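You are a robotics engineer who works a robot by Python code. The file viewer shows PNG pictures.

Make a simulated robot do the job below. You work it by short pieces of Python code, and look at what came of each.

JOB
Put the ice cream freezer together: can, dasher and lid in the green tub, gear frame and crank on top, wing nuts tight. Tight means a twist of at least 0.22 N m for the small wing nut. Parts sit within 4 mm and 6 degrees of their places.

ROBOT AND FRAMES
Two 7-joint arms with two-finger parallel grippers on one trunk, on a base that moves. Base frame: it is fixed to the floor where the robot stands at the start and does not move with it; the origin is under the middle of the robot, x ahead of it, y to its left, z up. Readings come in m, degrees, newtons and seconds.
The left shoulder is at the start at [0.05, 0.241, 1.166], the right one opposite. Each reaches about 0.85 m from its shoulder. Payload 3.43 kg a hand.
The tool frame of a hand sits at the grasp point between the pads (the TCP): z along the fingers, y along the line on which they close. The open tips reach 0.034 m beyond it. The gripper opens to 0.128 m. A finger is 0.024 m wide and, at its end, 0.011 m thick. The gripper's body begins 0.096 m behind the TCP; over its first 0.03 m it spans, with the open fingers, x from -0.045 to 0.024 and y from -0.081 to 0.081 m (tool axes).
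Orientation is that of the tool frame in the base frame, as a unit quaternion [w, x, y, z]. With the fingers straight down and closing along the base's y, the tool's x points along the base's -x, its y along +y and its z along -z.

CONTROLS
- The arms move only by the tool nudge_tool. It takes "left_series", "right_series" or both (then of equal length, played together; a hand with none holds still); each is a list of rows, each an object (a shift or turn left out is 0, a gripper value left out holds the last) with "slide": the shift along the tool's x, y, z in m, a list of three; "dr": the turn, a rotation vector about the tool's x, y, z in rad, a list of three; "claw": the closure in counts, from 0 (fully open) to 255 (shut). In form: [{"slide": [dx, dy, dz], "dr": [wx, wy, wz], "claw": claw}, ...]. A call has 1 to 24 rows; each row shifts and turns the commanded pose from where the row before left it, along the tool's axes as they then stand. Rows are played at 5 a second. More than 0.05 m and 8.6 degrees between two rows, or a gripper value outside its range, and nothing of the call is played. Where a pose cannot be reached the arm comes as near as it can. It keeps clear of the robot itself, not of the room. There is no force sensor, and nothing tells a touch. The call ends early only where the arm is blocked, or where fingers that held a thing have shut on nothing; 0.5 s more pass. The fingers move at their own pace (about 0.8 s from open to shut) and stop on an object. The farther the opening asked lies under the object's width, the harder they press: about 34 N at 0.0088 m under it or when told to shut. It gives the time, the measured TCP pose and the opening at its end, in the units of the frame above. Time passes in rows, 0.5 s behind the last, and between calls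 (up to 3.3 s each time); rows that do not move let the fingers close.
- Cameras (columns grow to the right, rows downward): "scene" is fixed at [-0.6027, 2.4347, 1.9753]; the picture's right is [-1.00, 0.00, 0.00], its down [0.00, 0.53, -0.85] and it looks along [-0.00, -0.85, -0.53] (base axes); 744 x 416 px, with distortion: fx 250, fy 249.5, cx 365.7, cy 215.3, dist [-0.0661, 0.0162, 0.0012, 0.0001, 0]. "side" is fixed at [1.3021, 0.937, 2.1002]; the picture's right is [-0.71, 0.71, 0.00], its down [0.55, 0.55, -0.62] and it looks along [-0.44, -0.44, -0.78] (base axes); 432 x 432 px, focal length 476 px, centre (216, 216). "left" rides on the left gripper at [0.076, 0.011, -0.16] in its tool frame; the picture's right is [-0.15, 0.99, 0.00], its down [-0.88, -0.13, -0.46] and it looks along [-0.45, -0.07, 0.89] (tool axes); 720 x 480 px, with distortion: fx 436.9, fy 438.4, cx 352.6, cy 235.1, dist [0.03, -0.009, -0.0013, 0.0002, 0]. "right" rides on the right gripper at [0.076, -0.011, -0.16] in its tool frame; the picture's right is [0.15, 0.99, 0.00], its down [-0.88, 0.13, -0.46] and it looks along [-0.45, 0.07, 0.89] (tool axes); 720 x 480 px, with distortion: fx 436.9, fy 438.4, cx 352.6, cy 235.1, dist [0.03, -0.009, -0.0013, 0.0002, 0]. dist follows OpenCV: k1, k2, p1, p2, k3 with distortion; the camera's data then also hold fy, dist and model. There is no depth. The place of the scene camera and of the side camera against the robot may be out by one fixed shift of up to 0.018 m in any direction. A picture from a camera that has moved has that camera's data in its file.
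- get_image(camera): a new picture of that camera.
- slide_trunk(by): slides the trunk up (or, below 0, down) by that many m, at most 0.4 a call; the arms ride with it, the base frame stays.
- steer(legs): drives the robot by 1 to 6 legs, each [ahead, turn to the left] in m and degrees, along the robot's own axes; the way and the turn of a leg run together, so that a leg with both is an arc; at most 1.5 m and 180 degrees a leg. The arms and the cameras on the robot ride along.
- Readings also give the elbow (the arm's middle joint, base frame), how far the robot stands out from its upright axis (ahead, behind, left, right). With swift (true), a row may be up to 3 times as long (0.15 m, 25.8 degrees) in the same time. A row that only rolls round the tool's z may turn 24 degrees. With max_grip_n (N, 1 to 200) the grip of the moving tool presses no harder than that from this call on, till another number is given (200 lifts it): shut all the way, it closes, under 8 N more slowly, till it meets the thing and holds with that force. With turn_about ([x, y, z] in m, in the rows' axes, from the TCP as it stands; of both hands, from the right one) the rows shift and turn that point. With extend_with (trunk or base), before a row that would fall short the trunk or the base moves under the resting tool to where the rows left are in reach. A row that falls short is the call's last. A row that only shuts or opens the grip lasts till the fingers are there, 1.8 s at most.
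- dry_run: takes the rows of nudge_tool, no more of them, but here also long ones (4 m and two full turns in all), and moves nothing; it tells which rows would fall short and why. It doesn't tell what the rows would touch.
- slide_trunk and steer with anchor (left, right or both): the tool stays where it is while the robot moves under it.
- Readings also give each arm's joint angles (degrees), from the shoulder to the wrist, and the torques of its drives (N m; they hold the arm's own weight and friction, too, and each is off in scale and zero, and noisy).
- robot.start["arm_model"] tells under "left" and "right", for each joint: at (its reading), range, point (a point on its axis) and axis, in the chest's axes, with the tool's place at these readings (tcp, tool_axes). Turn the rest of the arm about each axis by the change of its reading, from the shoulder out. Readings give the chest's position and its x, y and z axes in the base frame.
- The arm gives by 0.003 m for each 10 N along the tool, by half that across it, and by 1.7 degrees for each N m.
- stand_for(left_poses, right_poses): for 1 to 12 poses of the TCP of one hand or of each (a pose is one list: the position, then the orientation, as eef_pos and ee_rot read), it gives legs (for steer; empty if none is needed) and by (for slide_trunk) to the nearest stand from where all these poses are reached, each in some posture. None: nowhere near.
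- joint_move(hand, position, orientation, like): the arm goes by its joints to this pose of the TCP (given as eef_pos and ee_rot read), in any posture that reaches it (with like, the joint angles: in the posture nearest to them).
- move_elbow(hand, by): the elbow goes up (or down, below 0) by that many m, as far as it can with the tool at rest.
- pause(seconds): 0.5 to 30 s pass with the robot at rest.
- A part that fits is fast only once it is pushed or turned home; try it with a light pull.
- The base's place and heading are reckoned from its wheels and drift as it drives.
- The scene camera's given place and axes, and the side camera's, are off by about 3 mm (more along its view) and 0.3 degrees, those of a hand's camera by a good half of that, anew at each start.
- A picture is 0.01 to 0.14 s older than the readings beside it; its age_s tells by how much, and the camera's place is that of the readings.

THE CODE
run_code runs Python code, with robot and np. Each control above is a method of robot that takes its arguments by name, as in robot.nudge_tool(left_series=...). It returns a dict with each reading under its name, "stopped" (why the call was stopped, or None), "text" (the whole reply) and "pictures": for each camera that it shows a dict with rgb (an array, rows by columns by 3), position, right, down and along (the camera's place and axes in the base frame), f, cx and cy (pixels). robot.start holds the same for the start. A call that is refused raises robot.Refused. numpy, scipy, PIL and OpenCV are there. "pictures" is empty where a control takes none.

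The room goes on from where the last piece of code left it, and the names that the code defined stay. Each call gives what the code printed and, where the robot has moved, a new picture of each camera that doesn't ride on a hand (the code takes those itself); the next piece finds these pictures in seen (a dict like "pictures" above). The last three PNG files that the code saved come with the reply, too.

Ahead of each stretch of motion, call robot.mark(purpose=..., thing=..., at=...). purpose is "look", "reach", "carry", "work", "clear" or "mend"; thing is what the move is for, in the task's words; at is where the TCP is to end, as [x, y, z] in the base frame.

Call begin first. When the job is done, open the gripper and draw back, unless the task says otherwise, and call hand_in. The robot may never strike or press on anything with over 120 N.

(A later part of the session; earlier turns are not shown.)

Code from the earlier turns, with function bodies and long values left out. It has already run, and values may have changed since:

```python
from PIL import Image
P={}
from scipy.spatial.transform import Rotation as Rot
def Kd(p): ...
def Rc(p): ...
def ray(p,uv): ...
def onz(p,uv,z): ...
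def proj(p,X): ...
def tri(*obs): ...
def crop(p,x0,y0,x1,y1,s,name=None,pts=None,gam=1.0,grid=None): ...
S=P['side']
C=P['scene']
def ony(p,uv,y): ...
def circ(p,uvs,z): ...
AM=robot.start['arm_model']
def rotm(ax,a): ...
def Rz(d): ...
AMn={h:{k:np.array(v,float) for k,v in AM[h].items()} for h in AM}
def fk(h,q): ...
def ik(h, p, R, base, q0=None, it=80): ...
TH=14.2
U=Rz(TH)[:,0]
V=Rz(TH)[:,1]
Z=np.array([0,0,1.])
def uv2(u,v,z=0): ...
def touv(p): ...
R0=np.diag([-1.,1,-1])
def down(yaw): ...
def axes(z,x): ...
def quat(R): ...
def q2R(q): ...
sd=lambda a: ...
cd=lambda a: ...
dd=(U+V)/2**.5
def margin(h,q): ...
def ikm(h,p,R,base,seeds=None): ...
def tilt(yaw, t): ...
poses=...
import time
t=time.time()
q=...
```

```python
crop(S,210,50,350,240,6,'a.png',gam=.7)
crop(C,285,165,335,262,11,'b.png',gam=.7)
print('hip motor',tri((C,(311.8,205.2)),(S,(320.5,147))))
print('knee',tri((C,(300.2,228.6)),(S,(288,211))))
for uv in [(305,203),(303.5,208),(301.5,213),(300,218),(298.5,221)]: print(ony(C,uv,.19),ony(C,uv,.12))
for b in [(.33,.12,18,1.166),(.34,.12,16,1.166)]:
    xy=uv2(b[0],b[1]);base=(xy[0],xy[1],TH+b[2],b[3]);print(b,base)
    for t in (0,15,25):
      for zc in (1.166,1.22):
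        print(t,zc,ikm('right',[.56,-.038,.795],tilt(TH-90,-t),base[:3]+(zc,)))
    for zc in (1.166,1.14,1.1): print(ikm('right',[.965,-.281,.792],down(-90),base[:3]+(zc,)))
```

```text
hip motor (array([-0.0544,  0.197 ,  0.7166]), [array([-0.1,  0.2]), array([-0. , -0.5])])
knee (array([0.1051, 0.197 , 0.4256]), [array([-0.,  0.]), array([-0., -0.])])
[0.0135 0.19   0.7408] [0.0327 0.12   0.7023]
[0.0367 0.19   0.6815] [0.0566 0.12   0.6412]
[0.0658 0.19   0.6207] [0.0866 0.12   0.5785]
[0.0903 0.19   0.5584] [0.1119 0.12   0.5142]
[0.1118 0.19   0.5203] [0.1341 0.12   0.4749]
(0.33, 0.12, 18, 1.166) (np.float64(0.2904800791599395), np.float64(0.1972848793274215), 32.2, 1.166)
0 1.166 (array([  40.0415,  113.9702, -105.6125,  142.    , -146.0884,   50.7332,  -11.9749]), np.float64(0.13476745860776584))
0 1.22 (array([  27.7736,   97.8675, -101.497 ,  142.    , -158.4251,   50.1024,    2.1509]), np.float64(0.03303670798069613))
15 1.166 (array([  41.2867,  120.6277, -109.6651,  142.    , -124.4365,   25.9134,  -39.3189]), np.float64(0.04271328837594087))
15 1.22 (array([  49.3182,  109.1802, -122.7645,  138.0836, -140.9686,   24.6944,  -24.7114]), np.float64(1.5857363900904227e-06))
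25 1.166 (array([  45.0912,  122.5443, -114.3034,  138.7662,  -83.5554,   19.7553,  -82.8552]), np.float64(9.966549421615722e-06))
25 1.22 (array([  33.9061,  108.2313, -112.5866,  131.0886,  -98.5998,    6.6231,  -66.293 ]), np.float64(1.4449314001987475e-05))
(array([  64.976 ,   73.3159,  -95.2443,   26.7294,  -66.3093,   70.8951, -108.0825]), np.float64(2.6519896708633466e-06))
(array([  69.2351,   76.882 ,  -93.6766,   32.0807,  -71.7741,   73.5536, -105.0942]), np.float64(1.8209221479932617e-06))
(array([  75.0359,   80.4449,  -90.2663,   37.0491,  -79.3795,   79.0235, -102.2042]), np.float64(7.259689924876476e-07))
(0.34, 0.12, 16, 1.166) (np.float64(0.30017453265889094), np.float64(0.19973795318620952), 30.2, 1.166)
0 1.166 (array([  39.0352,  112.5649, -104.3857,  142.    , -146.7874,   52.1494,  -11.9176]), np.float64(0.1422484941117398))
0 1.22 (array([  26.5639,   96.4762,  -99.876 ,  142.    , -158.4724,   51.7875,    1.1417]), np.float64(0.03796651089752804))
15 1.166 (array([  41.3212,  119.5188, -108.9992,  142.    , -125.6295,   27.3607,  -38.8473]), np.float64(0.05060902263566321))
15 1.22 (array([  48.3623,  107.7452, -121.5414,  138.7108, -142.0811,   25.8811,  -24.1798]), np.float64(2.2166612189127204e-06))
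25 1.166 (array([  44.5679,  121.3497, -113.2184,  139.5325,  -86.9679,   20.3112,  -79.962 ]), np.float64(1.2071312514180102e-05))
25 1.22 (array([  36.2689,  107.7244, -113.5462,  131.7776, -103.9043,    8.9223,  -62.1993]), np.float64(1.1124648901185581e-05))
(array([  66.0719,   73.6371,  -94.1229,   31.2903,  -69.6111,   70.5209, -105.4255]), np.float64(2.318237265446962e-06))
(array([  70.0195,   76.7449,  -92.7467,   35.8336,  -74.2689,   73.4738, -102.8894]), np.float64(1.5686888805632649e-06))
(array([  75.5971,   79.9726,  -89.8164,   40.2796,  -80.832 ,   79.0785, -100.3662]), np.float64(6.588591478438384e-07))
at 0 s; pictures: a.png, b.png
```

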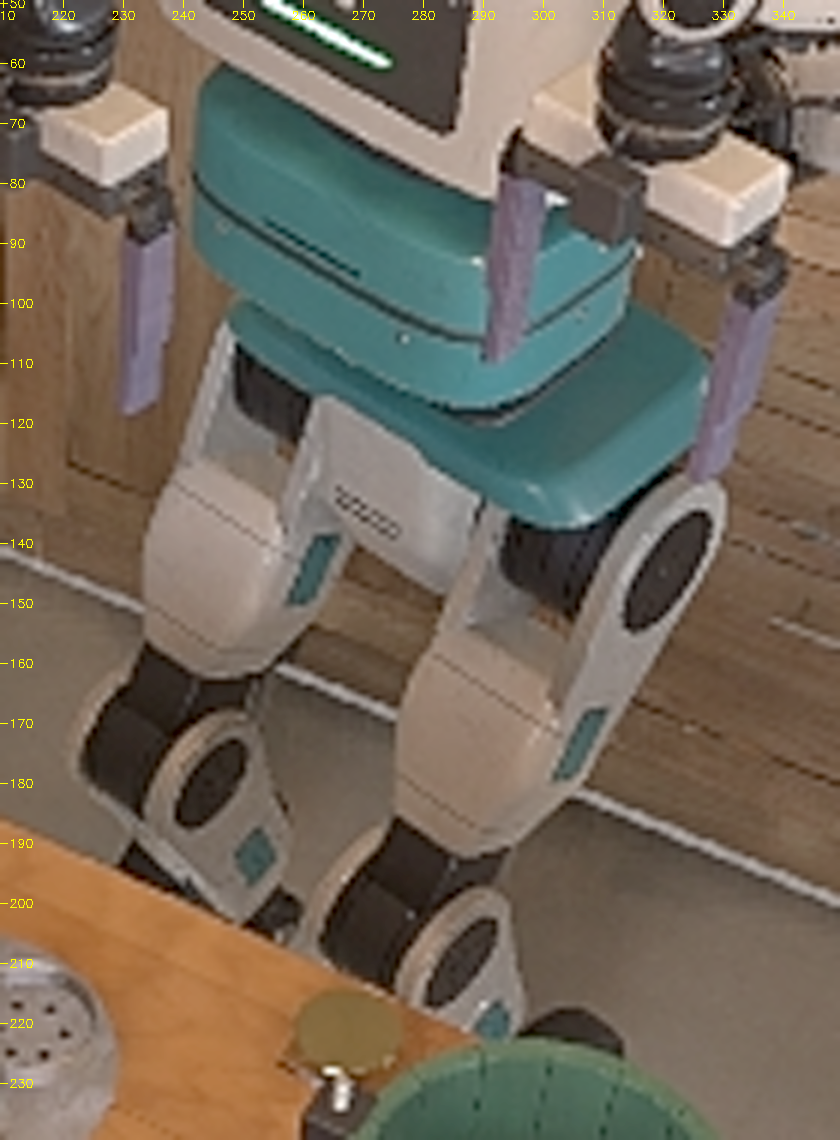

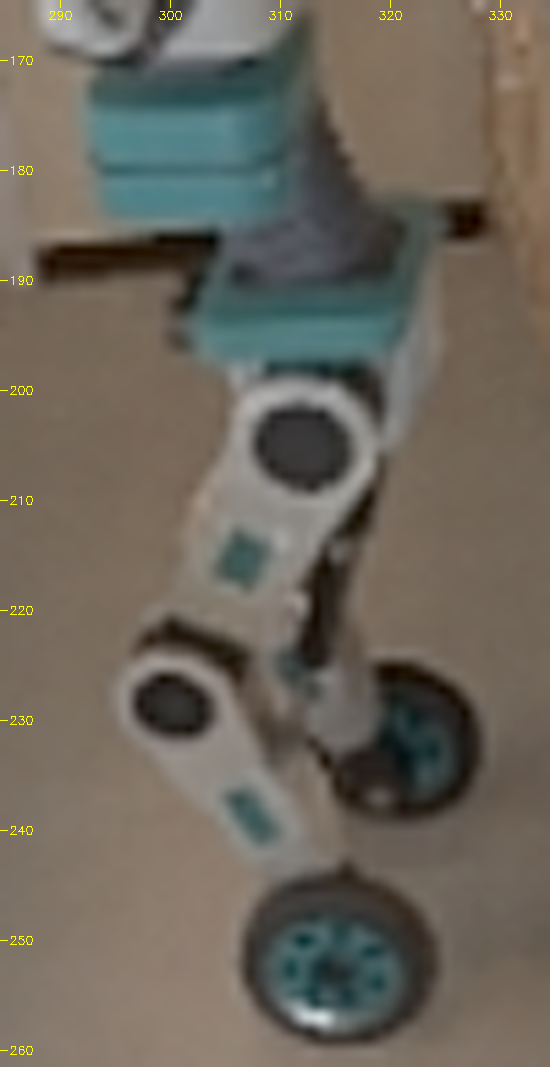

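```python
print('fridge floor',onz(C,(374,327),0),onz(C,(355,282),0),onz(C,(432,314),0))
f=onz(C,(374,327),0);print(ony(C,(369,172),f[1]))
crop(C,250,90,470,340,4,'a.png',gam=.8)
xy=uv2(.335,.125);B=Rz(TH+16);print(xy)
def hyp(p,R): return [*(B.T@(np.array(p)-xy)),*quat(B.T@R)]
for n,h,p,R in poses+[('crankt','right',[.56,-.038,.795],tilt(TH-90,-20))]:
    try:
        r=robot.stand_for(**{h+'_poses':[[float(a) for a in hyp(p,R)]]});print(n,r['text'].replace('\n',' ')[:200])
    except robot.Refused as e: print(n,e)
```

```text
fridge floor [-0.6799  1.1041  0.    ] [-0.496   0.5723 -0.    ] [-1.2205  0.9753  0.    ]
[-0.6257  1.1041  1.4431]
[0.2941 0.2034 0.    ]
can legs: [[0.0, -45.0], [0.1061, 0.0], [0.0, 45.0]] by: 0.0
canup legs: [[0.075, 0.0]] by: 0.0
tubup legs: [] by: 0.0
tub legs: [] by: 0.0
dash legs: [[0.075, 0.0]] by: -0.1
dashup legs: [] by: 0.0
dashin legs: [] by: 0.0
lid legs: [] by: 0.0
lidin legs: [[0.0, -90.0], [-0.075, 0.0], [0.0, 90.0]] by: 0.0
lidup legs: [[0.0, 45.0], [0.1061, 0.0], [0.0, -45.0]] by: 0.0
frame legs: [] by: 0.0
frameon legs: [] by: 0.0
crank legs: [[0.0, -90.0], [-0.075, 0.0], [0.0, 90.0]] by: 0.0
crank2 legs: [[0.0, -90.0], [-0.075, 0.0], [0.0, 90.0]] by: 0.0
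crankon legs: [[0.0, 45.0], [0.1061, 0.0], [0.0, -45.0]] by: 0.0
nutL legs: [] by: 0.0
nutR legs: [[0.0, -90.0], [0.15, 0.0], [0.0, 90.0]] by: 0.0
nutRup legs: [[0.0, -45.0], [0.1061, 0.0], [0.0, 45.0]] by: 0.0
studL legs: [] by: 0.0
studR legs: [] by: 0.0
crankt legs: [] by: 0.0
at 0 s; pictures: scene, side, a.png
```

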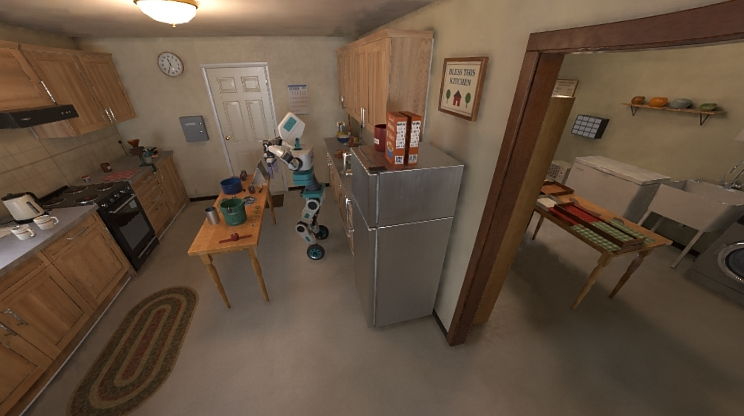

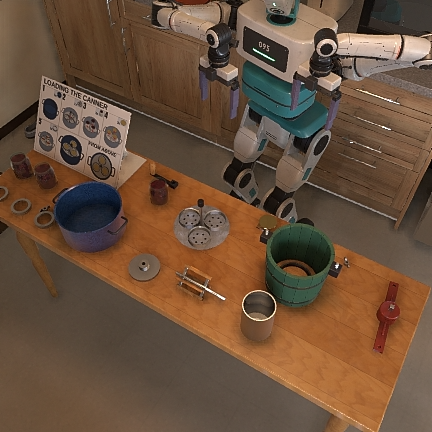

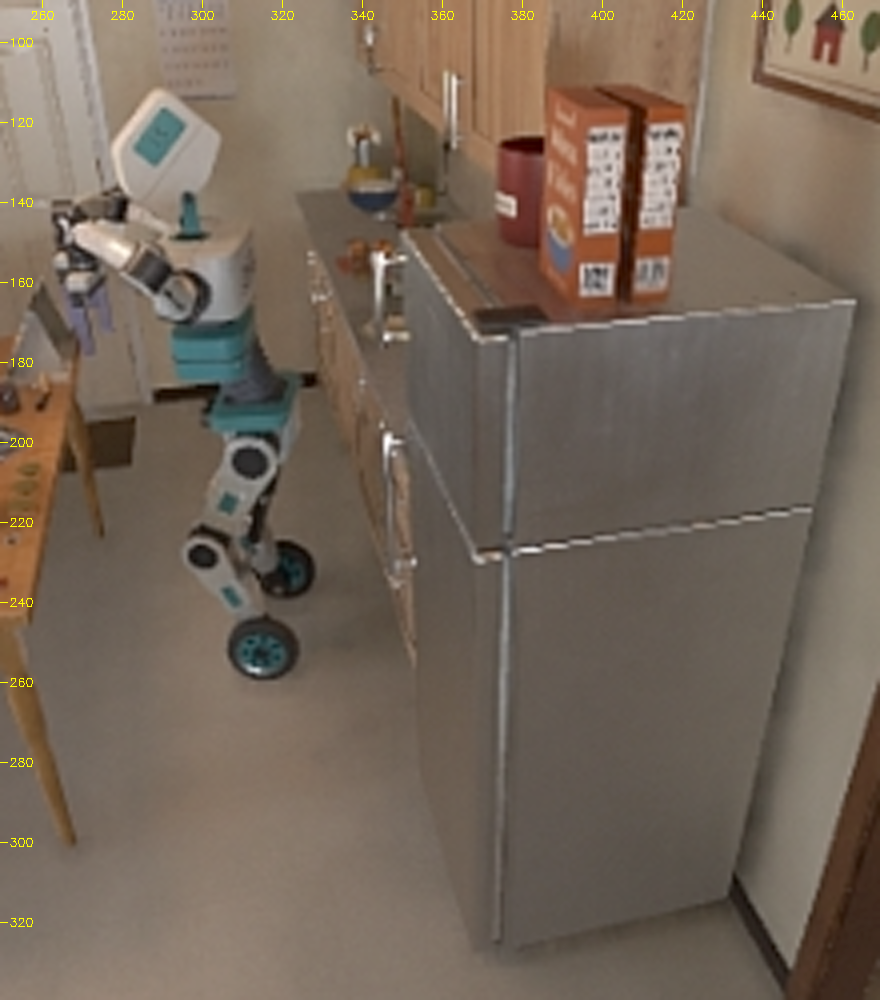

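```python
ST=dict(robot.start)
def pose(h): return np.array(ST[h+'_eef_pos'],float),q2R(ST[h+'_ee_rot'])
def rowof(p0,Ra,p1,Rb):
    return {'slide':[float(a) for a in Ra.T@(np.array(p1)-p0)],'dr':[float(a) for a in Rot.from_matrix(Ra.T@Rb).as_rotvec()]}
def dry(h,wps):
    p,R=pose(h);rows=[]
    for w in wps:
        rows.append(rowof(p,R,w[0],w[1]));p,R=np.array(w[0]),w[1]
    return robot.dry_run(**{h+'_series':rows})['text']
def hy(p,R): return B.T@(np.array(p)-xy),B.T@R
for d in (.5,.53,.55,.57,.59):
    print(d,dry('right',[([.05+d,-.241,.885],down(-40))]))
print('lidin',dry('right',[hy([.564,.546,1.03],down(TH-60)),hy([.564,.546,.95],down(TH-60))]))
print('nutR',dry('right',[hy([.872,.166,1.0],down(TH-60)),hy([.965,-.281,.95],down(-90)),hy([.965,-.281,.792],down(-90))]))
```

```text
0.5 every row is in reach
0.53 every row is in reach
0.55 every row is in reach
0.57 every row is in reach
0.59 every row is in reach
lidin every row is in reach
nutR every row is in reach
at 0 s; pictures: scene, side
```

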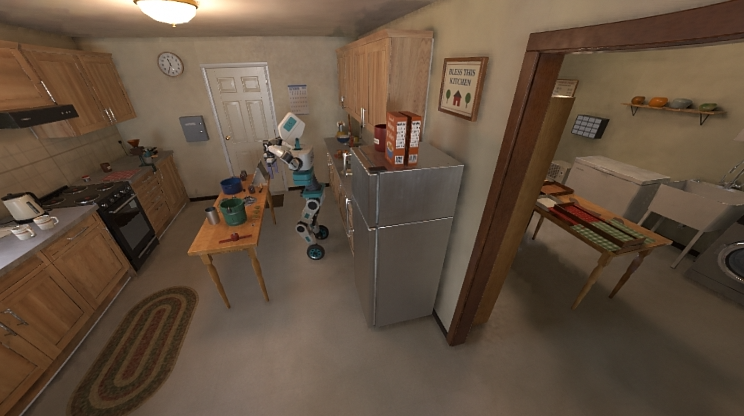

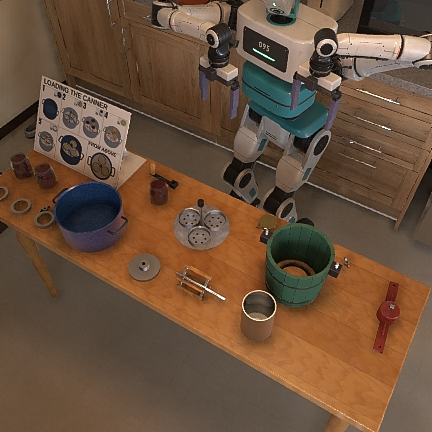

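```python
print('can',dry('left',[hy([.564,.546,1.10],down(TH+30)),hy([.763,.565,1.0],down(TH+40)),hy([.763,.565,.885],down(TH+40)),hy([.72,.56,1.10],down(TH+40)),hy([.564,.546,1.10],down(TH+40)),hy([.564,.546,.895],down(TH+40)),hy([.564,.546,1.02],down(TH+40)),hy(uv2(.857,.225,.793),tilt(TH+90,-45))]))
print('crank',dry('right',[hy([.56,-.038,.95],tilt(TH-90,-20)),hy([.56,-.038,.795],tilt(TH-90,-20))]))
print('crank',dry('right',[hy([.68,.02,1.0],tilt(TH-90,-20)),hy([.56,-.038,.795],tilt(TH-90,-25))]))
```

```text
can left hand would fall short: row 2, 3, 4, 5, 8 (row 2: joint 1, 2 at its end (1 is at the shoulder); short by 0.164 m and 7.0 degrees; another posture of the arm reaches the last pose; with extend_with the robot looks for a place from which the rows are in reach)
crank right hand would fall short: row 1, 2 (row 1: joint 4 at its end (1 is at the shoulder); short by 0.241 m and 58.0 degrees; another posture of the arm reaches the last pose; with extend_with the robot looks for a place from which the rows are in reach)
crank right hand would fall short: row 2 (row 2: joint 4 at its end (1 is at the shoulder); short by 0.134 m and 3.0 degrees; another posture of the arm reaches the last pose; with extend_with the robot looks for a place from which the rows are in reach)
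at 0 s; pictures: scene, side
```

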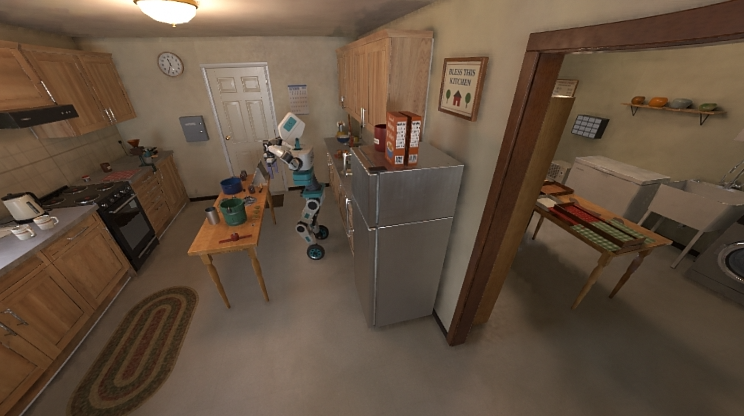

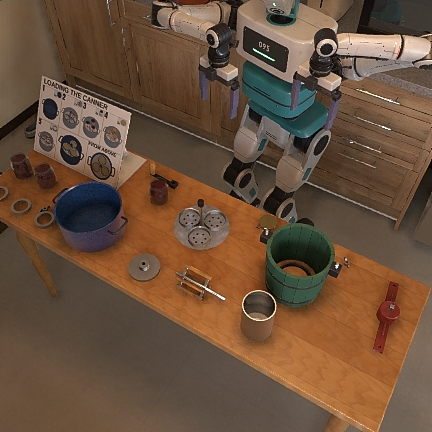

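```python
LOG=[]
def upd(r,show=True):
    for k,v in r.items():
        if k not in('pictures',): ST[k]=v
    LOG.append({k:v for k,v in r.items() if k!='pictures'})
    if show: print(r['text'])
    return r
PICS={}
def snap(cam,name,save=True):
    p=robot.get_image(camera=cam)['pictures'][cam]
    if cam in('left','right'): p['tcp'],p['R']=pose(cam)
    p['cam']=cam
    PICS[name]=p
    if save: Image.fromarray(p['rgb']).save(name+'.png')
    return p
robot.mark(purpose='reach',thing='can',at=[0.353,0.571,1.125])
upd(robot.steer(legs=[[0.06,43.3],[0.302,-13.2]]))
snap('left','l1');snap('right','r1')
```

```text
time: 8.3
left_eef_pos: [0.3122, 0.5557, 1.1231]
left_ee_rot: [0.0, -0.277, 0.961, -0.001]
left_gripper_width: 0.128
left_joint angles: [14.4, 121.4, 22.7, 134.6, -41.8, 92.0, -131.9]
left_joint torques: [2.74, 6.92, 3.62, -4.68, -0.04, 0.02, -0.02]
left_elbow: [0.018, 0.6279, 1.3368]
right_eef_pos: [0.5778, 0.388, 1.0802]
right_ee_rot: [0.0, -0.276, 0.961, 0.0]
right_gripper_width: 0.1277
right_joint angles: [106.7, 12.6, -80.8, 97.5, -71.9, 100.2, -92.1]
right_joint torques: [12.46, 1.48, 7.27, -0.7, 0.1, -0.1, 0.02]
right_elbow: [0.7058, 0.1231, 1.26]
trunk travel left (down, up): [-0.338, 0.063]
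robot x, y, heading: [0.2615, 0.1833, 32.1]
stands out: [0.419, 0.28, 0.575, 0.343]
chest position: [0.2648, 0.187, 1.1666]
chest axes: [[0.848, 0.5301, 0.0], [-0.5301, 0.848, 0.0], [0.0, 0.0, 1.0]]
stopped in leg 2: the robot was blocked (the scanner: something stands in the base's way); the commanded pose is now the measured one
at 8 s; pictures: scene, side, l1.png, r1.png
```

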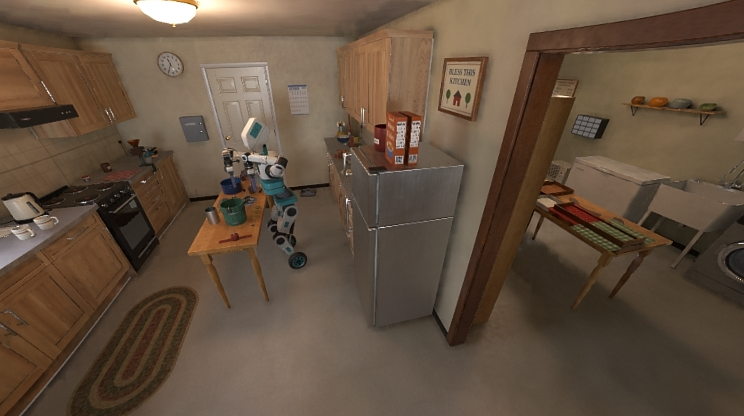

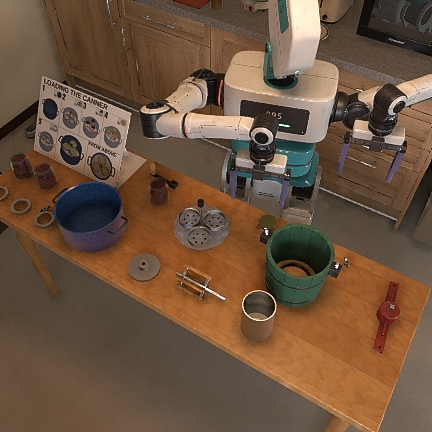

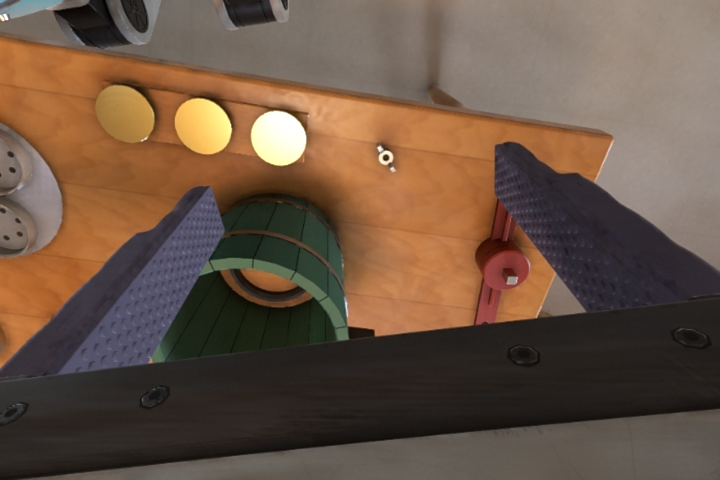

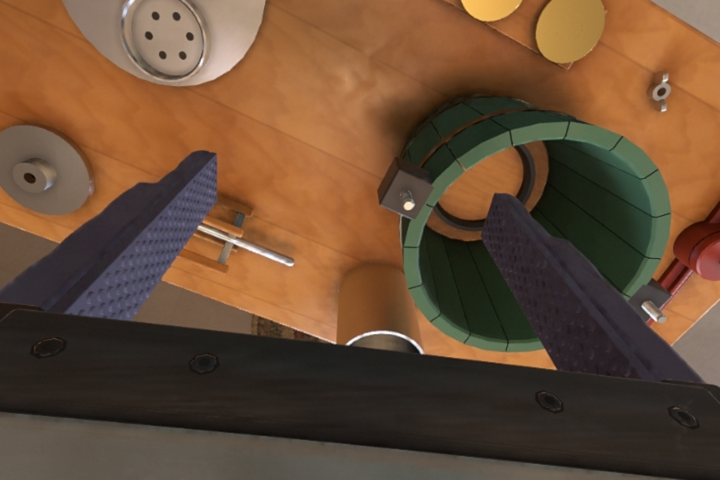

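```python
l1,r1=PICS['l1'],PICS['r1']
crop(r1,360,80,700,360,4,'a.png',gam=.7)
crop(r1,0,110,310,290,4,'b.png',gam=.8)
crop(l1,190,120,560,350,4,'c.png',gam=.7)
print('nut',tri((l1,(386,158)),(r1,(661,92))))
print('gold',tri((l1,(279,138)),(r1,(571,27))))
print('lid',tri((r1,(30,178)),(S,(143,263))))
print('dash',tri((r1,(293,263)),(S,(224.5,299))))
print('studR',tri((r1,(409,205)),(S,(266.5,230))))
print('studL',tri((r1,(662,319)),(S,(337,263.5))))
print('frame',tri((l1,(512,280)),(S,(391.7,306))))
print('corner',tri((l1,(613,137)),(S,(430,287))))
```

```text
nut (array([0.3724, 0.6282, 0.7675]), [array([0.8, 1.6]), array([-0.2, -2.1])])
gold (array([0.3977, 0.5027, 0.7813]), [array([1.3, 2.2]), array([-0.2, -3.3])])
lid (array([0.8706, 0.1736, 0.7916]), [array([-7.7, -1.6]), array([1.5, 1.3])])
dash (array([0.7734, 0.4519, 0.7921]), [array([-5.6, -0.3]), array([2.1, 0.5])])
studR (array([0.5883, 0.4404, 0.9644]), [array([-7.6,  0.1]), array([ 1.7, -0.1])])
studL (array([0.5323, 0.6573, 0.9625]), [array([-9.4,  0. ]), array([ 1.9, -1. ])])
frame (array([0.4415, 0.8286, 0.812 ]), [array([-4.2, -0. ]), array([1.7, 0. ])])
corner (array([0.2451, 0.8723, 0.7413]), [array([-4.6,  0.7]), array([ 1.6, -0.3])])
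at 8 s; pictures: a.png, b.png, c.png
```

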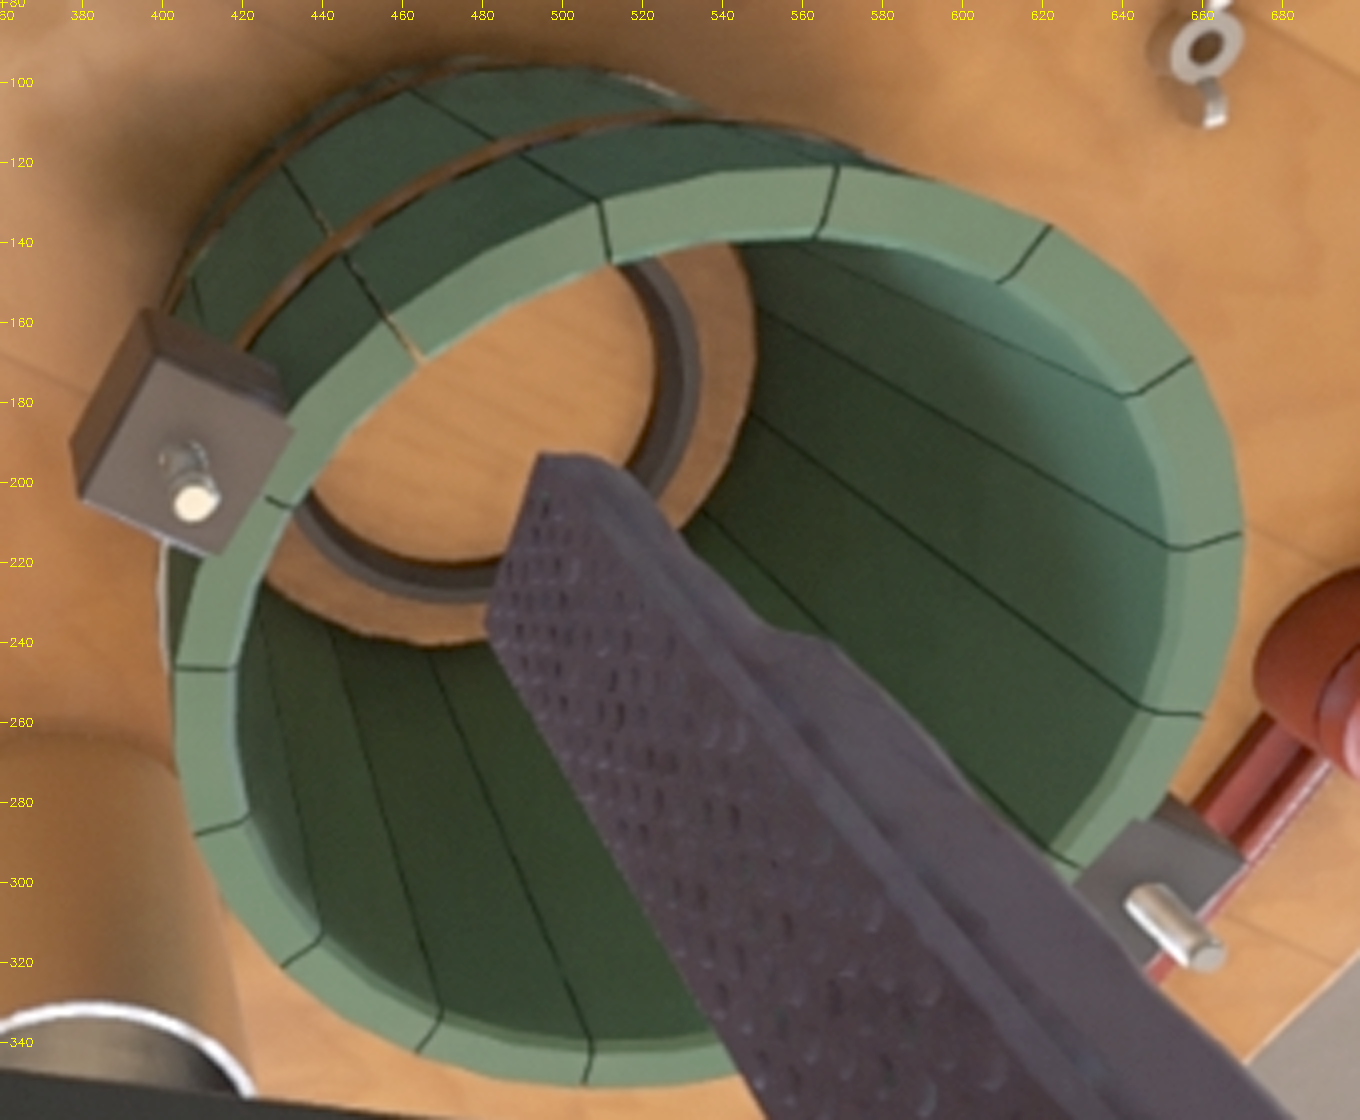

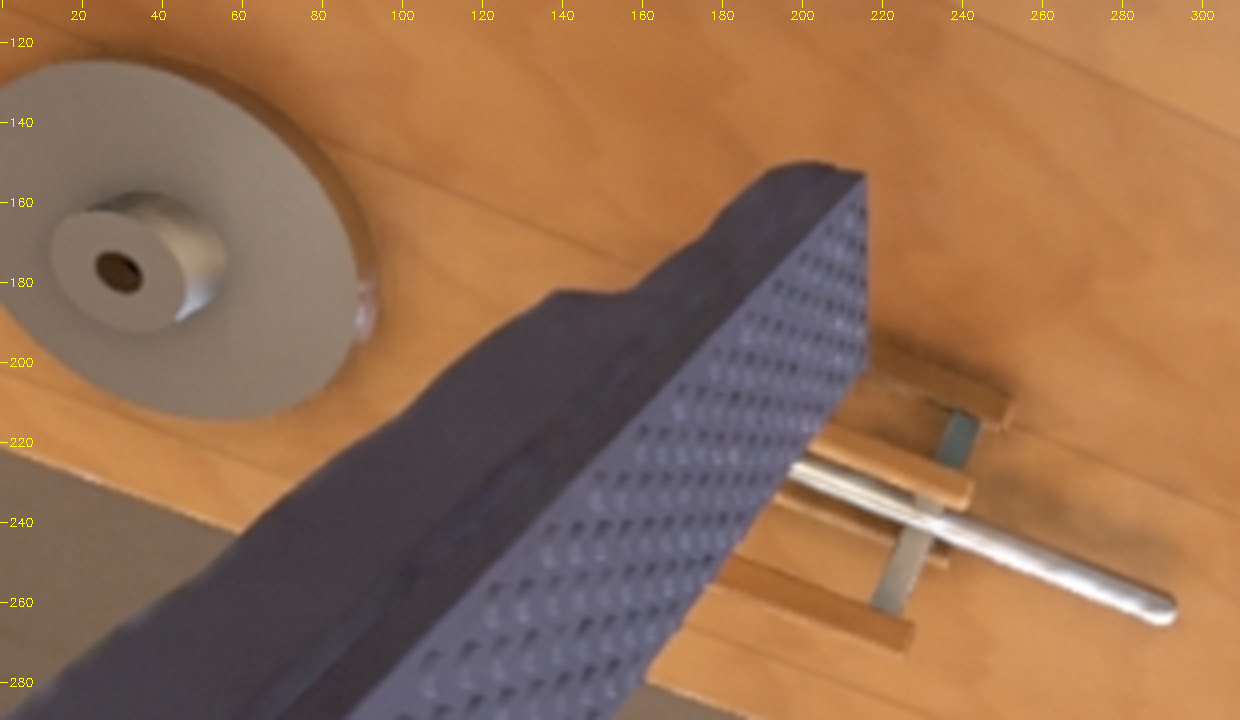

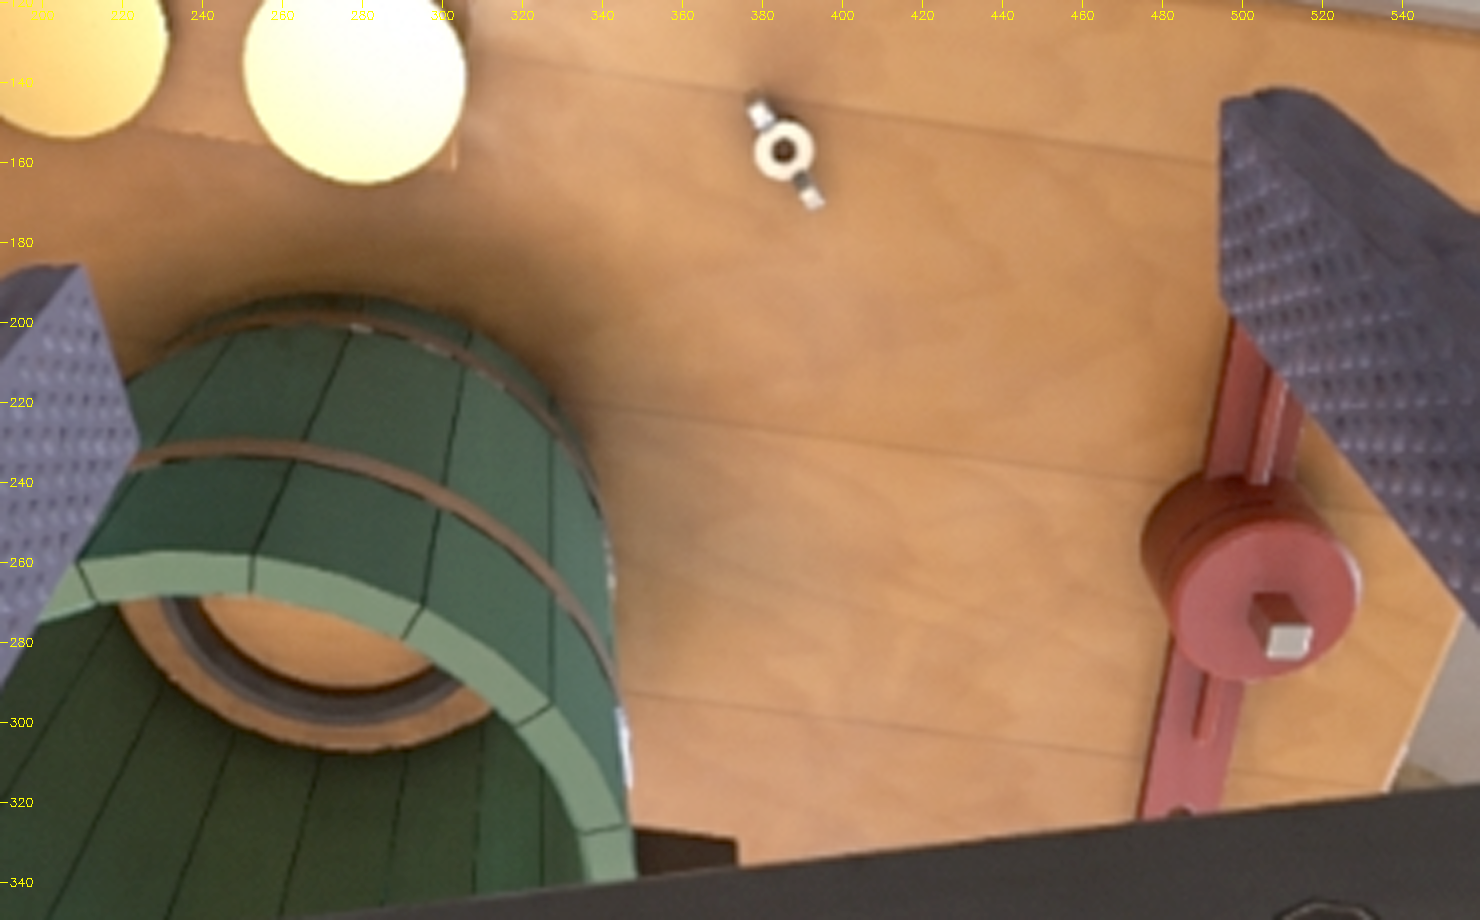

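```python
from scipy.interpolate import PchipInterpolator
from scipy.spatial.transform import Slerp
CMD={h:pose(h) for h in('left','right')}
def basenow():
    c=ST['chest position'];a=ST['chest axes'][0];return (c[0],c[1],np.degrees(np.arctan2(a[1],a[0])),c[2])
def claw(w): return int(np.clip(round(255*(1-w/.128)),0,255))
def plan(h,wps,v=.04,w=7.5,n=None,ease=True):
    ps=[CMD[h][0]]+[np.array(x[0],float) for x in wps];Rs=[CMD[h][1]]
    for x in wps: Rs.append(Rs[-1] if x[1] is None else x[1])
    s=[0]
    for i in range(1,len(ps)):
        vv=wps[i-1][2] if len(wps[i-1])>2 else v
        s.append(s[-1]+max(np.linalg.norm(ps[i]-ps[i-1])/vv,np.degrees(Rot.from_matrix(Rs[i-1].T@Rs[i]).magnitude())/w,1e-3))
    s=np.array(s);fp=PchipInterpolator(s,np.array(ps));fr=Slerp(s,Rot.from_matrix(np.array(Rs)))
    N=n or max(1,int(np.ceil(s[-1]+(1 if ease and s[-1]>1 else 0))))
    while True:
        wt=np.ones(N)
        if ease and N>=3: wt[0]=.55;wt[-1]=.45
        t=np.minimum(np.cumsum(wt)/wt.sum()*s[-1],s[-1])
        Pp=[ps[0]]+list(fp(t));RR=[Rs[0]]+list(fr(t).as_matrix())
        rows=[rowof(Pp[i],RR[i],Pp[i+1],RR[i+1]) for i in range(N)]
        if max(np.linalg.norm(r['slide']) for r in rows)<.0498 and max(np.linalg.norm(r['dr']) for r in rows)<np.radians(8.55):break
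        N+=1
    return rows
def advance(h,rows):
    p,R=CMD[h]
    for r in rows:
        p=p+R@np.array(r.get('slide',[0,0,0.]));R=R@Rot.from_rotvec(r.get('dr',[0,0,0.])).as_matrix()
    CMD[h]=(p,R)
def brief(hs=('left','right')):
    for h in hs:
        p,R=pose(h)
        print(h,'t',ST['time'],'pos',p,'err mm',np.round((p-CMD[h][0])*1000,1),'rot err',np.round(np.degrees(Rot.from_matrix(R@CMD[h][1].T).as_rotvec()),2),'w',ST[h+'_gripper_width'],'\n   q',ST[h+'_joint angles'],'tq',ST[h+'_joint torques'],'elbow',ST[h+'_elbow'],'chest',ST['chest position'])
def play(series,show=True,**kw):
    N=len(next(iter(series.values())));k=int(np.ceil(N/24));cuts=np.linspace(0,N,k+1).round().astype(int)
    for a,b in zip(cuts[:-1],cuts[1:]):
        r=upd(robot.nudge_tool(**{h+'_series':rs[a:b] for h,rs in series.items()},**kw),False)
        for h,rs in series.items(): advance(h,rs[a:b])
        extra=[l for l in r['text'].split('\n') if l.split(':')[0] not in r]
        if extra or r['stopped']: print('NOTE',r['stopped'],extra)
        if r['stopped'] or 'commanded pose is now' in r['text']:
            for h in series: CMD[h]=pose(h)
            brief(series.keys());return False
    if show: brief(series.keys())
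    return True
def move(left=None,right=None,lw=None,rw=None,v=.04,w=7.5,test=False,show=True,ease=True,**kw):
    W={h:x for h,x in(('left',left),('right',right)) if x}
    n=max(len(plan(h,x,v,w,ease=ease)) for h,x in W.items())
    ser={h:plan(h,x,v,w,n,ease=ease) for h,x in W.items()}
    for h,g in(('left',lw),('right',rw)):
        if g is not None: ser[h][0]['claw']=claw(g)
    if n<=24: t=robot.dry_run(**{h+'_series':r for h,r in ser.items()})['text']
    else:
        t=''
        for h,rs in ser.items():
            sv=CMD[h];st=int(np.ceil(n/24));rr=[]
            for i in range(0,n,st):
                a=CMD[h];advance(h,rs[i:i+st]);rr.append(rowof(*a,*CMD[h]))
            CMD[h]=sv;x=robot.dry_run(**{h+'_series':rr})['text']
            t=x if not t or 'every row' in t else t
    if test or 'every row is in reach' not in t:
        print('DRY',n,t);return False
    return play(ser,show=show,**kw)
def grip(h,wd,**kw): return play({h:[{'claw':claw(wd)}]},**kw)
b=basenow();print(b)
print(touv(onz(r1,(293,263),.781)),touv(onz(r1,(200,226),.781)),onz(r1,(30,178),.785))
dt=onz(r1,(293,263),.781)
for t in (10,15,20):
    for y in (40,55):
        print('can',t,y,[ikm('left',p,tilt(y,t),b) for p in ([.754,.574,.877],[.754,.574,.97])])
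for t in (35,40,45):
    for lean in (0,10,15,20):
        R=rotm(V,-np.radians(lean))@tilt(TH+90,-t)
        print('dash',t,lean,R[:,2],ikm('left',dt-V*.028-R[:,2]*.018,R,b))
for p in ([.864,.18,.9],[.864,.18,.8],[.556,.553,1.03],[.556,.553,.95]): print(ikm('right',p,tilt(-90,-20),b))
for nm in ('l1','r1'):
    p=PICS[nm];wd=.064
    pts=[proj(p,p['tcp']+p['R']@np.array([x,y,.034])) for x in(-.012,.012) for y in(-wd,wd)]
    print(nm,np.round(pts,1), p['R'].T@(p['position']-p['tcp']))
```

```text
(0.2648, 0.187, np.float64(32.01024161324547), 1.1666)
[0.8647 0.2558 0.781 ] [0.8663 0.1394 0.781 ] [0.8722 0.1781 0.785 ]
can 10 40 [(array([  86.7157,    8.0016,  -96.1046,   54.1738,  -97.1108,   77.0298, -124.2663]), np.float64(1.362554481791411e-07)), (array([  95.8666,    8.4296,  -94.1626,   55.0063,  -91.5016,   84.8239, -125.2716]), np.float64(8.064693039531091e-07))]
can 10 55 [(array([  87.0337,    5.6233,  -97.0316,   51.2368,  -97.1942,   78.9178, -109.8144]), np.float64(5.6670272780448406e-08)), (array([  96.334 ,    6.0666,  -95.4208,   52.1116,  -91.4444,   86.5273, -110.9697]), np.float64(6.776870969599624e-07))]
can 15 40 [(array([  87.193 ,   10.6966,  -97.6512,   61.7932, -101.924 ,   74.0946, -117.9813]), np.float64(1.9478561191327476e-07)), (array([  96.3391,   11.2615,  -95.1756,   62.8503,  -95.6594,   81.767 , -119.7199]), np.float64(9.320749984070203e-07))]
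can 15 55 [(array([  87.6453,    7.342 ,  -98.837 ,   57.8659, -101.8464,   77.0861, -103.7048]), np.float64(8.955423555447122e-08)), (array([  97.011 ,    7.9239,  -96.7925,   58.9788,  -95.4859,   84.4588, -105.5872]), np.float64(8.12393215277919e-07))]
can 20 40 [(array([  87.6138,   12.7217,  -99.3607,   68.2119, -107.2971,   71.7033, -111.794 ]), np.float64(2.4947247229962164e-07)), (array([  96.7733,   13.4769,  -96.3965,   69.5984, -100.3134,   79.1736, -114.313 ]), np.float64(1.0009391941863855e-06))]
can 20 55 [(array([  88.1941,    8.4246, -100.7654,   63.3818, -106.7908,   75.8296,  -97.8071]), np.float64(1.3245175307455426e-07)), (array([  97.6441,    9.1956,  -98.3204,   64.8396,  -99.8277,   82.8915, -100.3968]), np.float64(9.225010850589229e-07))]
dash 35 0 [ 0.1407 -0.5561 -0.8192] (array([ 70.1151, -11.5433, -62.6251,  10.0033, -88.0324,  76.4715, -95.545 ]), np.float64(0.002550921525794539))
dash 35 10 [ 0.2786 -0.5212 -0.8067] (array([ 68.3011,   5.638 , -82.4937,  43.7441, -74.8461,  60.2195, -84.8698]), np.float64(1.0986352364714056e-07))
dash 35 15 [ 0.3462 -0.504  -0.7912] (array([ 66.889 ,   9.8793, -82.6413,  52.1727, -78.1569,  54.4082, -83.0145]), np.float64(1.5119533224923652e-07))
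dash 35 20 [ 0.4123 -0.4873 -0.7698] (array([ 65.4527,  13.2924, -82.852 ,  58.8419, -81.649 ,  48.858 , -81.7665]), np.float64(1.7188570123312206e-07))
dash 40 0 [ 0.1577 -0.6231 -0.766 ] (array([ 67.9663,  -9.7053, -53.9712,  11.3517, -91.795 ,  77.5779, -98.012 ]), np.float64(0.008818853802010475))
dash 40 10 [ 0.2866 -0.5905 -0.7544] (array([ 66.7177,   5.0873, -79.89  ,  39.1764, -69.8653,  61.7635, -92.1594]), np.float64(8.376124830693546e-08))
dash 40 15 [ 0.3499 -0.5745 -0.7399] (array([ 65.0346,   9.4544, -79.7444,  47.8736, -72.5015,  55.9659, -91.1572]), np.float64(1.295684174684288e-07))
dash 40 20 [ 0.4117 -0.5589 -0.7198] (array([ 63.3383,  12.8758, -79.5787,  54.5799, -75.1262,  50.5494, -91.0476]), np.float64(1.6550265574209892e-07))
dash 45 0 [ 0.1735 -0.6855 -0.7071] (array([  70.7426,  -14.528 ,  -70.3021,    4.    ,  -67.8319,   79.349 , -108.8459]), np.float64(0.011820911988111306))
dash 45 10 [ 0.2925 -0.6554 -0.6964] (array([ 65.4426,   3.4537, -77.2564,  32.6808, -64.8954,  64.4778, -99.9195]), np.float64(5.8662892639189365e-08))
dash 45 15 [ 0.3509 -0.6406 -0.683 ] (array([ 63.4623,   8.1589, -76.8515,  42.1505, -66.9803,  58.6634, -99.4248]), np.float64(1.0862318162785027e-07))
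dash 45 20 [ 0.4079 -0.6262 -0.6645] (array([  61.525 ,   11.6446,  -76.3193,   49.0831,  -68.9264,   53.4675, -100.1705]), np.float64(1.6628972035654815e-07))
(array([ 80.7692,  66.6639, -86.1041,  95.281 , -83.6815,  68.4963, -31.6809]), np.float64(4.2121056177222196e-07))
(array([ 69.3133,  62.9134, -88.2221,  89.4381, -87.5768,  56.4467, -35.3372]), np.float64(1.1263629433157303e-06))
(array([103.019 ,  -2.2389, -89.1703,  82.1116, -86.3347,  74.2513,  27.8075]), np.float64(7.588804492607903e-07))
(array([ 92.9922,  -1.9908, -92.3543,  84.4016, -96.6895,  70.3511,  30.1904]), np.float64(4.180209929533334e-07))
l1 [[226.5 233.6]
 [488.2 197.8]
 [212.1 188.3]
 [488.  148.5]] [ 0.0758  0.0117 -0.1589]
r1 [[217.2 196.5]
 [477.2 231.5]
 [217.3 147.5]
 [491.3 186.4]] [ 0.0757 -0.0115 -0.1606]
at 8 s; pictures: none, as the robot has not moved
```

```python
def jmove(h,p,R,like):
    r=upd(robot.joint_move(hand=h,position=[float(a) for a in p],orientation=[float(a) for a in quat(R)],like=[float(a) for a in like]),False)
    print(r['stopped'],[l for l in r['text'].split('\n') if l.split(':')[0] not in r])
    CMD[h]=pose(h) if r['stopped'] else (np.array(p,float),R);brief([h])
Rlid=tilt(-90,-18)
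robot.mark(purpose='reach',thing='lid',at=[.87,.165,.90])
ok=move(right=[([.74,.24,1.04],tilt(-40,-10)),([.87,.165,.90],Rlid)],rw=.06)
if ok:
    snap('right','r2')
    q,e=ikm('left',[.565,.555,1.09],down(38),basenow());print(q,e)
    robot.mark(purpose='reach',thing='can',at=[.565,.555,1.09])
    jmove('left',[.565,.555,1.09],down(38),q)
    snap('left','l2')
```

```text
right t 12.3 pos [0.8684 0.1646 0.9027] err mm [-1.6 -0.4  2.7] rot err [-0.34  0.07  0.09] w 0.0604 
   q [87.5, 67.1, -93.5, 94.1, -81.6, 69.2, -33.1] tq [10.92, 1.24, 7.78, 0.84, 0.13, -0.27, 0.12] elbow [0.6992, -0.153, 1.1579] chest [0.264, 0.1865, 1.165]
[ 112.5734   35.1553  -90.9016   95.2999  -70.3058  100.1638 -112.2299] 1.0093634815496056e-05
Traceback (most recent call last):
  File "code14", line 13, in <module>
    jmove('left',[.565,.555,1.09],down(38),q)
    ~~~~~^^^^^^^^^^^^^^^^^^^^^^^^^^^^^^^^^^^^
  File "code14", line 3, in jmove
    r=upd(robot.joint_move(hand=h,position=[float(a) for a in p],orientation=[float(a) for a in quat(R)],like=[float(a) for a in like]),False)
          ~~~~~~~~~~~~~~~~^^^^^^^^^^^^^^^^^^^^^^^^^^^^^^^^^^^^^^^^^^^^^^^^^^^^^^^^^^^^^^^^^^^^^^^^^^^^^^^^^^^^^^^^^^^^^^^^^^^^^^^^^^^^^
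Refused: it found no way there; nothing moved
at 12 s; pictures: scene, side, r2.png
```

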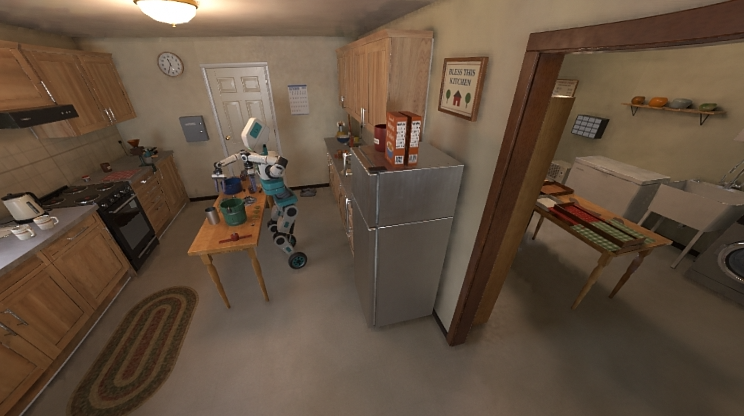

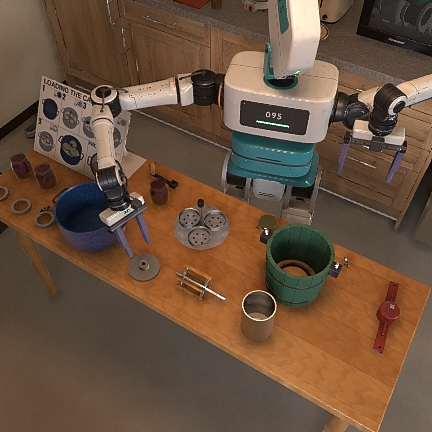

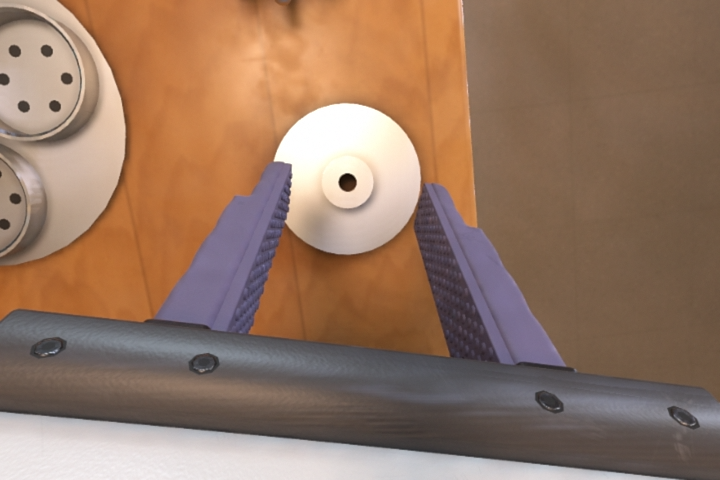

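```python
q0=np.array(ST['left_joint angles'])
def jpath(h,q0,q1):
    X=np.array([fk(h,q0+(q1-q0)*t)[0] for t in np.linspace(0,1,21)])
    d=X[-1]-X[0];d/=np.linalg.norm(d);dev=np.linalg.norm(np.cross(X-X[0],d),axis=1).max()
    return round(dev,3),round(min(X[0,2],X[-1,2])-X[:,2].min(),3)
print(jpath('left',q0,q))
for t in np.linspace(0,1,6):
    x,R,pts,ax=fk('left',q0+(q-q0)*t);print(x,R[:,2],pts[3])
def swivel(h,p,R,b,q):
    out=[]
    for sg in(1,-1):
        qq=q.copy();Np=None
        B=Rz(b[2]);pp=B.T@(np.array(p)-[b[0],b[1],b[3]]);RR=B.T@R
        for k in range(60):
            for j in range(4):
                x,Rx,pts,axs=fk(h,qq);J=np.r_[np.cross(axs,x-pts).T,.3*axs.T]
                qq=qq+np.degrees(np.linalg.pinv(J)@np.r_[pp-x,.3*Rot.from_matrix(RR@Rx.T).as_rotvec()])
            if margin(h,qq)<0:break
            out.append((sg*k,qq.copy(),pts[3]))
            N=np.linalg.svd(J)[2][-1]
            N=N*np.sign(N@Np) if Np is not None else N*sg
            Np=N;qq=qq+N*12
    return sorted(out,key=lambda a:a[0])
for k,qq,el in swivel('left',[.565,.555,1.09],down(38),basenow(),q): print(k,np.round(qq),el,jpath('left',q0,qq))
print()
for k,qq,el in swivel('left',*pose('left'),basenow(),q0): print(k,np.round(qq),el)
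```

```text
(np.float64(0.056), np.float64(0.006))
[ 0.2367  0.288  -0.0417] [ 0.0009 -0.0014 -1.    ] [0.0259 0.5014 0.1678]
[ 0.2775  0.3112 -0.0406] [ 0.0922 -0.3073 -0.9471] [0.0239 0.5416 0.0743]
[ 0.3258  0.2978 -0.0574] [ 0.0729 -0.5096 -0.8573] [0.0804 0.5503 0.0005]
[ 0.3746  0.2447 -0.0725] [-0.0325 -0.5427 -0.8393] [ 0.1699  0.5269 -0.0213]
[ 0.4127  0.1823 -0.0806] [-0.0982 -0.3668 -0.9251] [0.2532 0.4754 0.0179]
[ 0.4506  0.1529 -0.075 ] [ 0. -0. -1.] [0.2948 0.4032 0.1014]
-7 [ 148.   19. -143.   95.  -35.   71. -134.] [0.2211 0.3285 0.2441] (np.float64(0.118), np.float64(0.023))
-6 [ 144.   23. -136.   95.  -41.   74. -130.] [0.2317 0.3479 0.2282] (np.float64(0.096), np.float64(0.018))
-5 [ 140.   26. -129.   95.  -47.   78. -126.] [0.2427 0.3647 0.21  ] (np.float64(0.074), np.float64(0.013))
-4 [ 135.   29. -122.   95.  -52.   82. -122.] [0.2538 0.3784 0.1901] (np.float64(0.056), np.float64(0.01))
-3 [ 130.   32. -115.   95.  -57.   86. -119.] [0.2646 0.3891 0.1689] (np.float64(0.039), np.float64(0.008))
-2 [ 124.   34. -107.   95.  -62.   91. -116.] [0.2752 0.3968 0.1469] (np.float64(0.041), np.float64(0.007))
-1 [ 119.   35.  -99.   95.  -66.   95. -114.] [0.2853 0.4014 0.1243] (np.float64(0.049), np.float64(0.006))
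0 [ 113.   35.  -91.   95.  -70.  100. -112.] [0.2949 0.4032 0.1014] (np.float64(0.056), np.float64(0.006))
0 [ 113.   35.  -91.   95.  -70.  100. -112.] [0.2949 0.4032 0.1014] (np.float64(0.056), np.float64(0.006))
1 [ 107.   35.  -83.   95.  -74.  105. -111.] [0.3039 0.4021 0.0782] (np.float64(0.064), np.float64(0.008))
2 [ 101.   34.  -75.   95.  -79.  110. -109.] [0.3124 0.398  0.0549] (np.float64(0.071), np.float64(0.01))

-3 [  22.  142.    7.  134.  -32.   79. -149.] [-0.0248  0.4318  0.2335]
-2 [  21.  134.   12.  134.  -36.   83. -143.] [-0.0099  0.4596  0.2126]
-1 [  18.  128.   17.  134.  -39.   88. -137.] [0.0075 0.4829 0.1903]
0 [  14.  122.   23.  134.  -42.   92. -132.] [0.0259 0.5011 0.1684]
0 [  14.  122.   23.  134.  -42.   92. -132.] [0.0259 0.5011 0.1684]
1 [   9.  117.   30.  134.  -44.   96. -128.] [0.0435 0.514  0.1484]
2 [   3.  113.   38.  134.  -45.   99. -124.] [0.059  0.5224 0.1314]
3 [  -4.  110.   46.  134.  -46.  102. -121.] [0.0722 0.5278 0.1175]
4 [ -12.  108.   55.  134.  -47.  104. -119.] [0.0834 0.5312 0.106 ]
5 [ -19.  106.   63.  134.  -47.  106. -117.] [0.0931 0.5334 0.0962]
6 [ -27.  106.   72.  134.  -48.  108. -115.] [0.1018 0.5347 0.0875]
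7 [ -35.  105.   81.  134.  -48.  110. -114.] [0.1098 0.5354 0.0796]
8 [ -43.  105.   89.  134.  -48.  111. -112.] [0.1176 0.5356 0.072 ]
9 [ -51.  105.   98.  134.  -48.  113. -111.] [0.1255 0.5355 0.0646]
10 [ -59.  105.  107.  134.  -49.  115. -109.] [0.1336 0.5348 0.0569]
at 12 s; pictures: none, as the robot has not moved
```

```python
done=False
for p,R in [([.565,.555,1.125],down(38)),([.565,.56,1.125],down(50)),([.55,.58,1.14],down(40)),([.58,.57,1.10],down(32)),([.53,.56,1.13],down(38))]:
    q,e=ikm('left',p,R,basenow())
    robot.mark(purpose='reach',thing='can',at=p)
    try:
        jmove('left',p,R,q);done=True;break
    except robot.Refused as ex: print(p,ex)
if done: snap('left','l2')
```

```text
[0.565, 0.555, 1.125] it found no way there; nothing moved
[0.565, 0.56, 1.125] it found no way there; nothing moved
[0.55, 0.58, 1.14] it found no way there; nothing moved
[0.58, 0.57, 1.1] it found no way there; nothing moved
None []
left t 18.2 pos [0.5304 0.5608 1.1299] err mm [ 0.4  0.8 -0.1] rot err [-0.07 -0.15 -0.08] w 0.128 
   q [115.3, 39.4, -86.3, 98.6, -67.0, 105.9, -110.9] tq [12.07, -1.39, 6.05, -2.69, -0.12, 0.08, -0.01] elbow [0.2723, 0.6942, 1.2768] chest [0.2643, 0.1871, 1.1672]
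at 18 s; pictures: scene, side, l2.png
```

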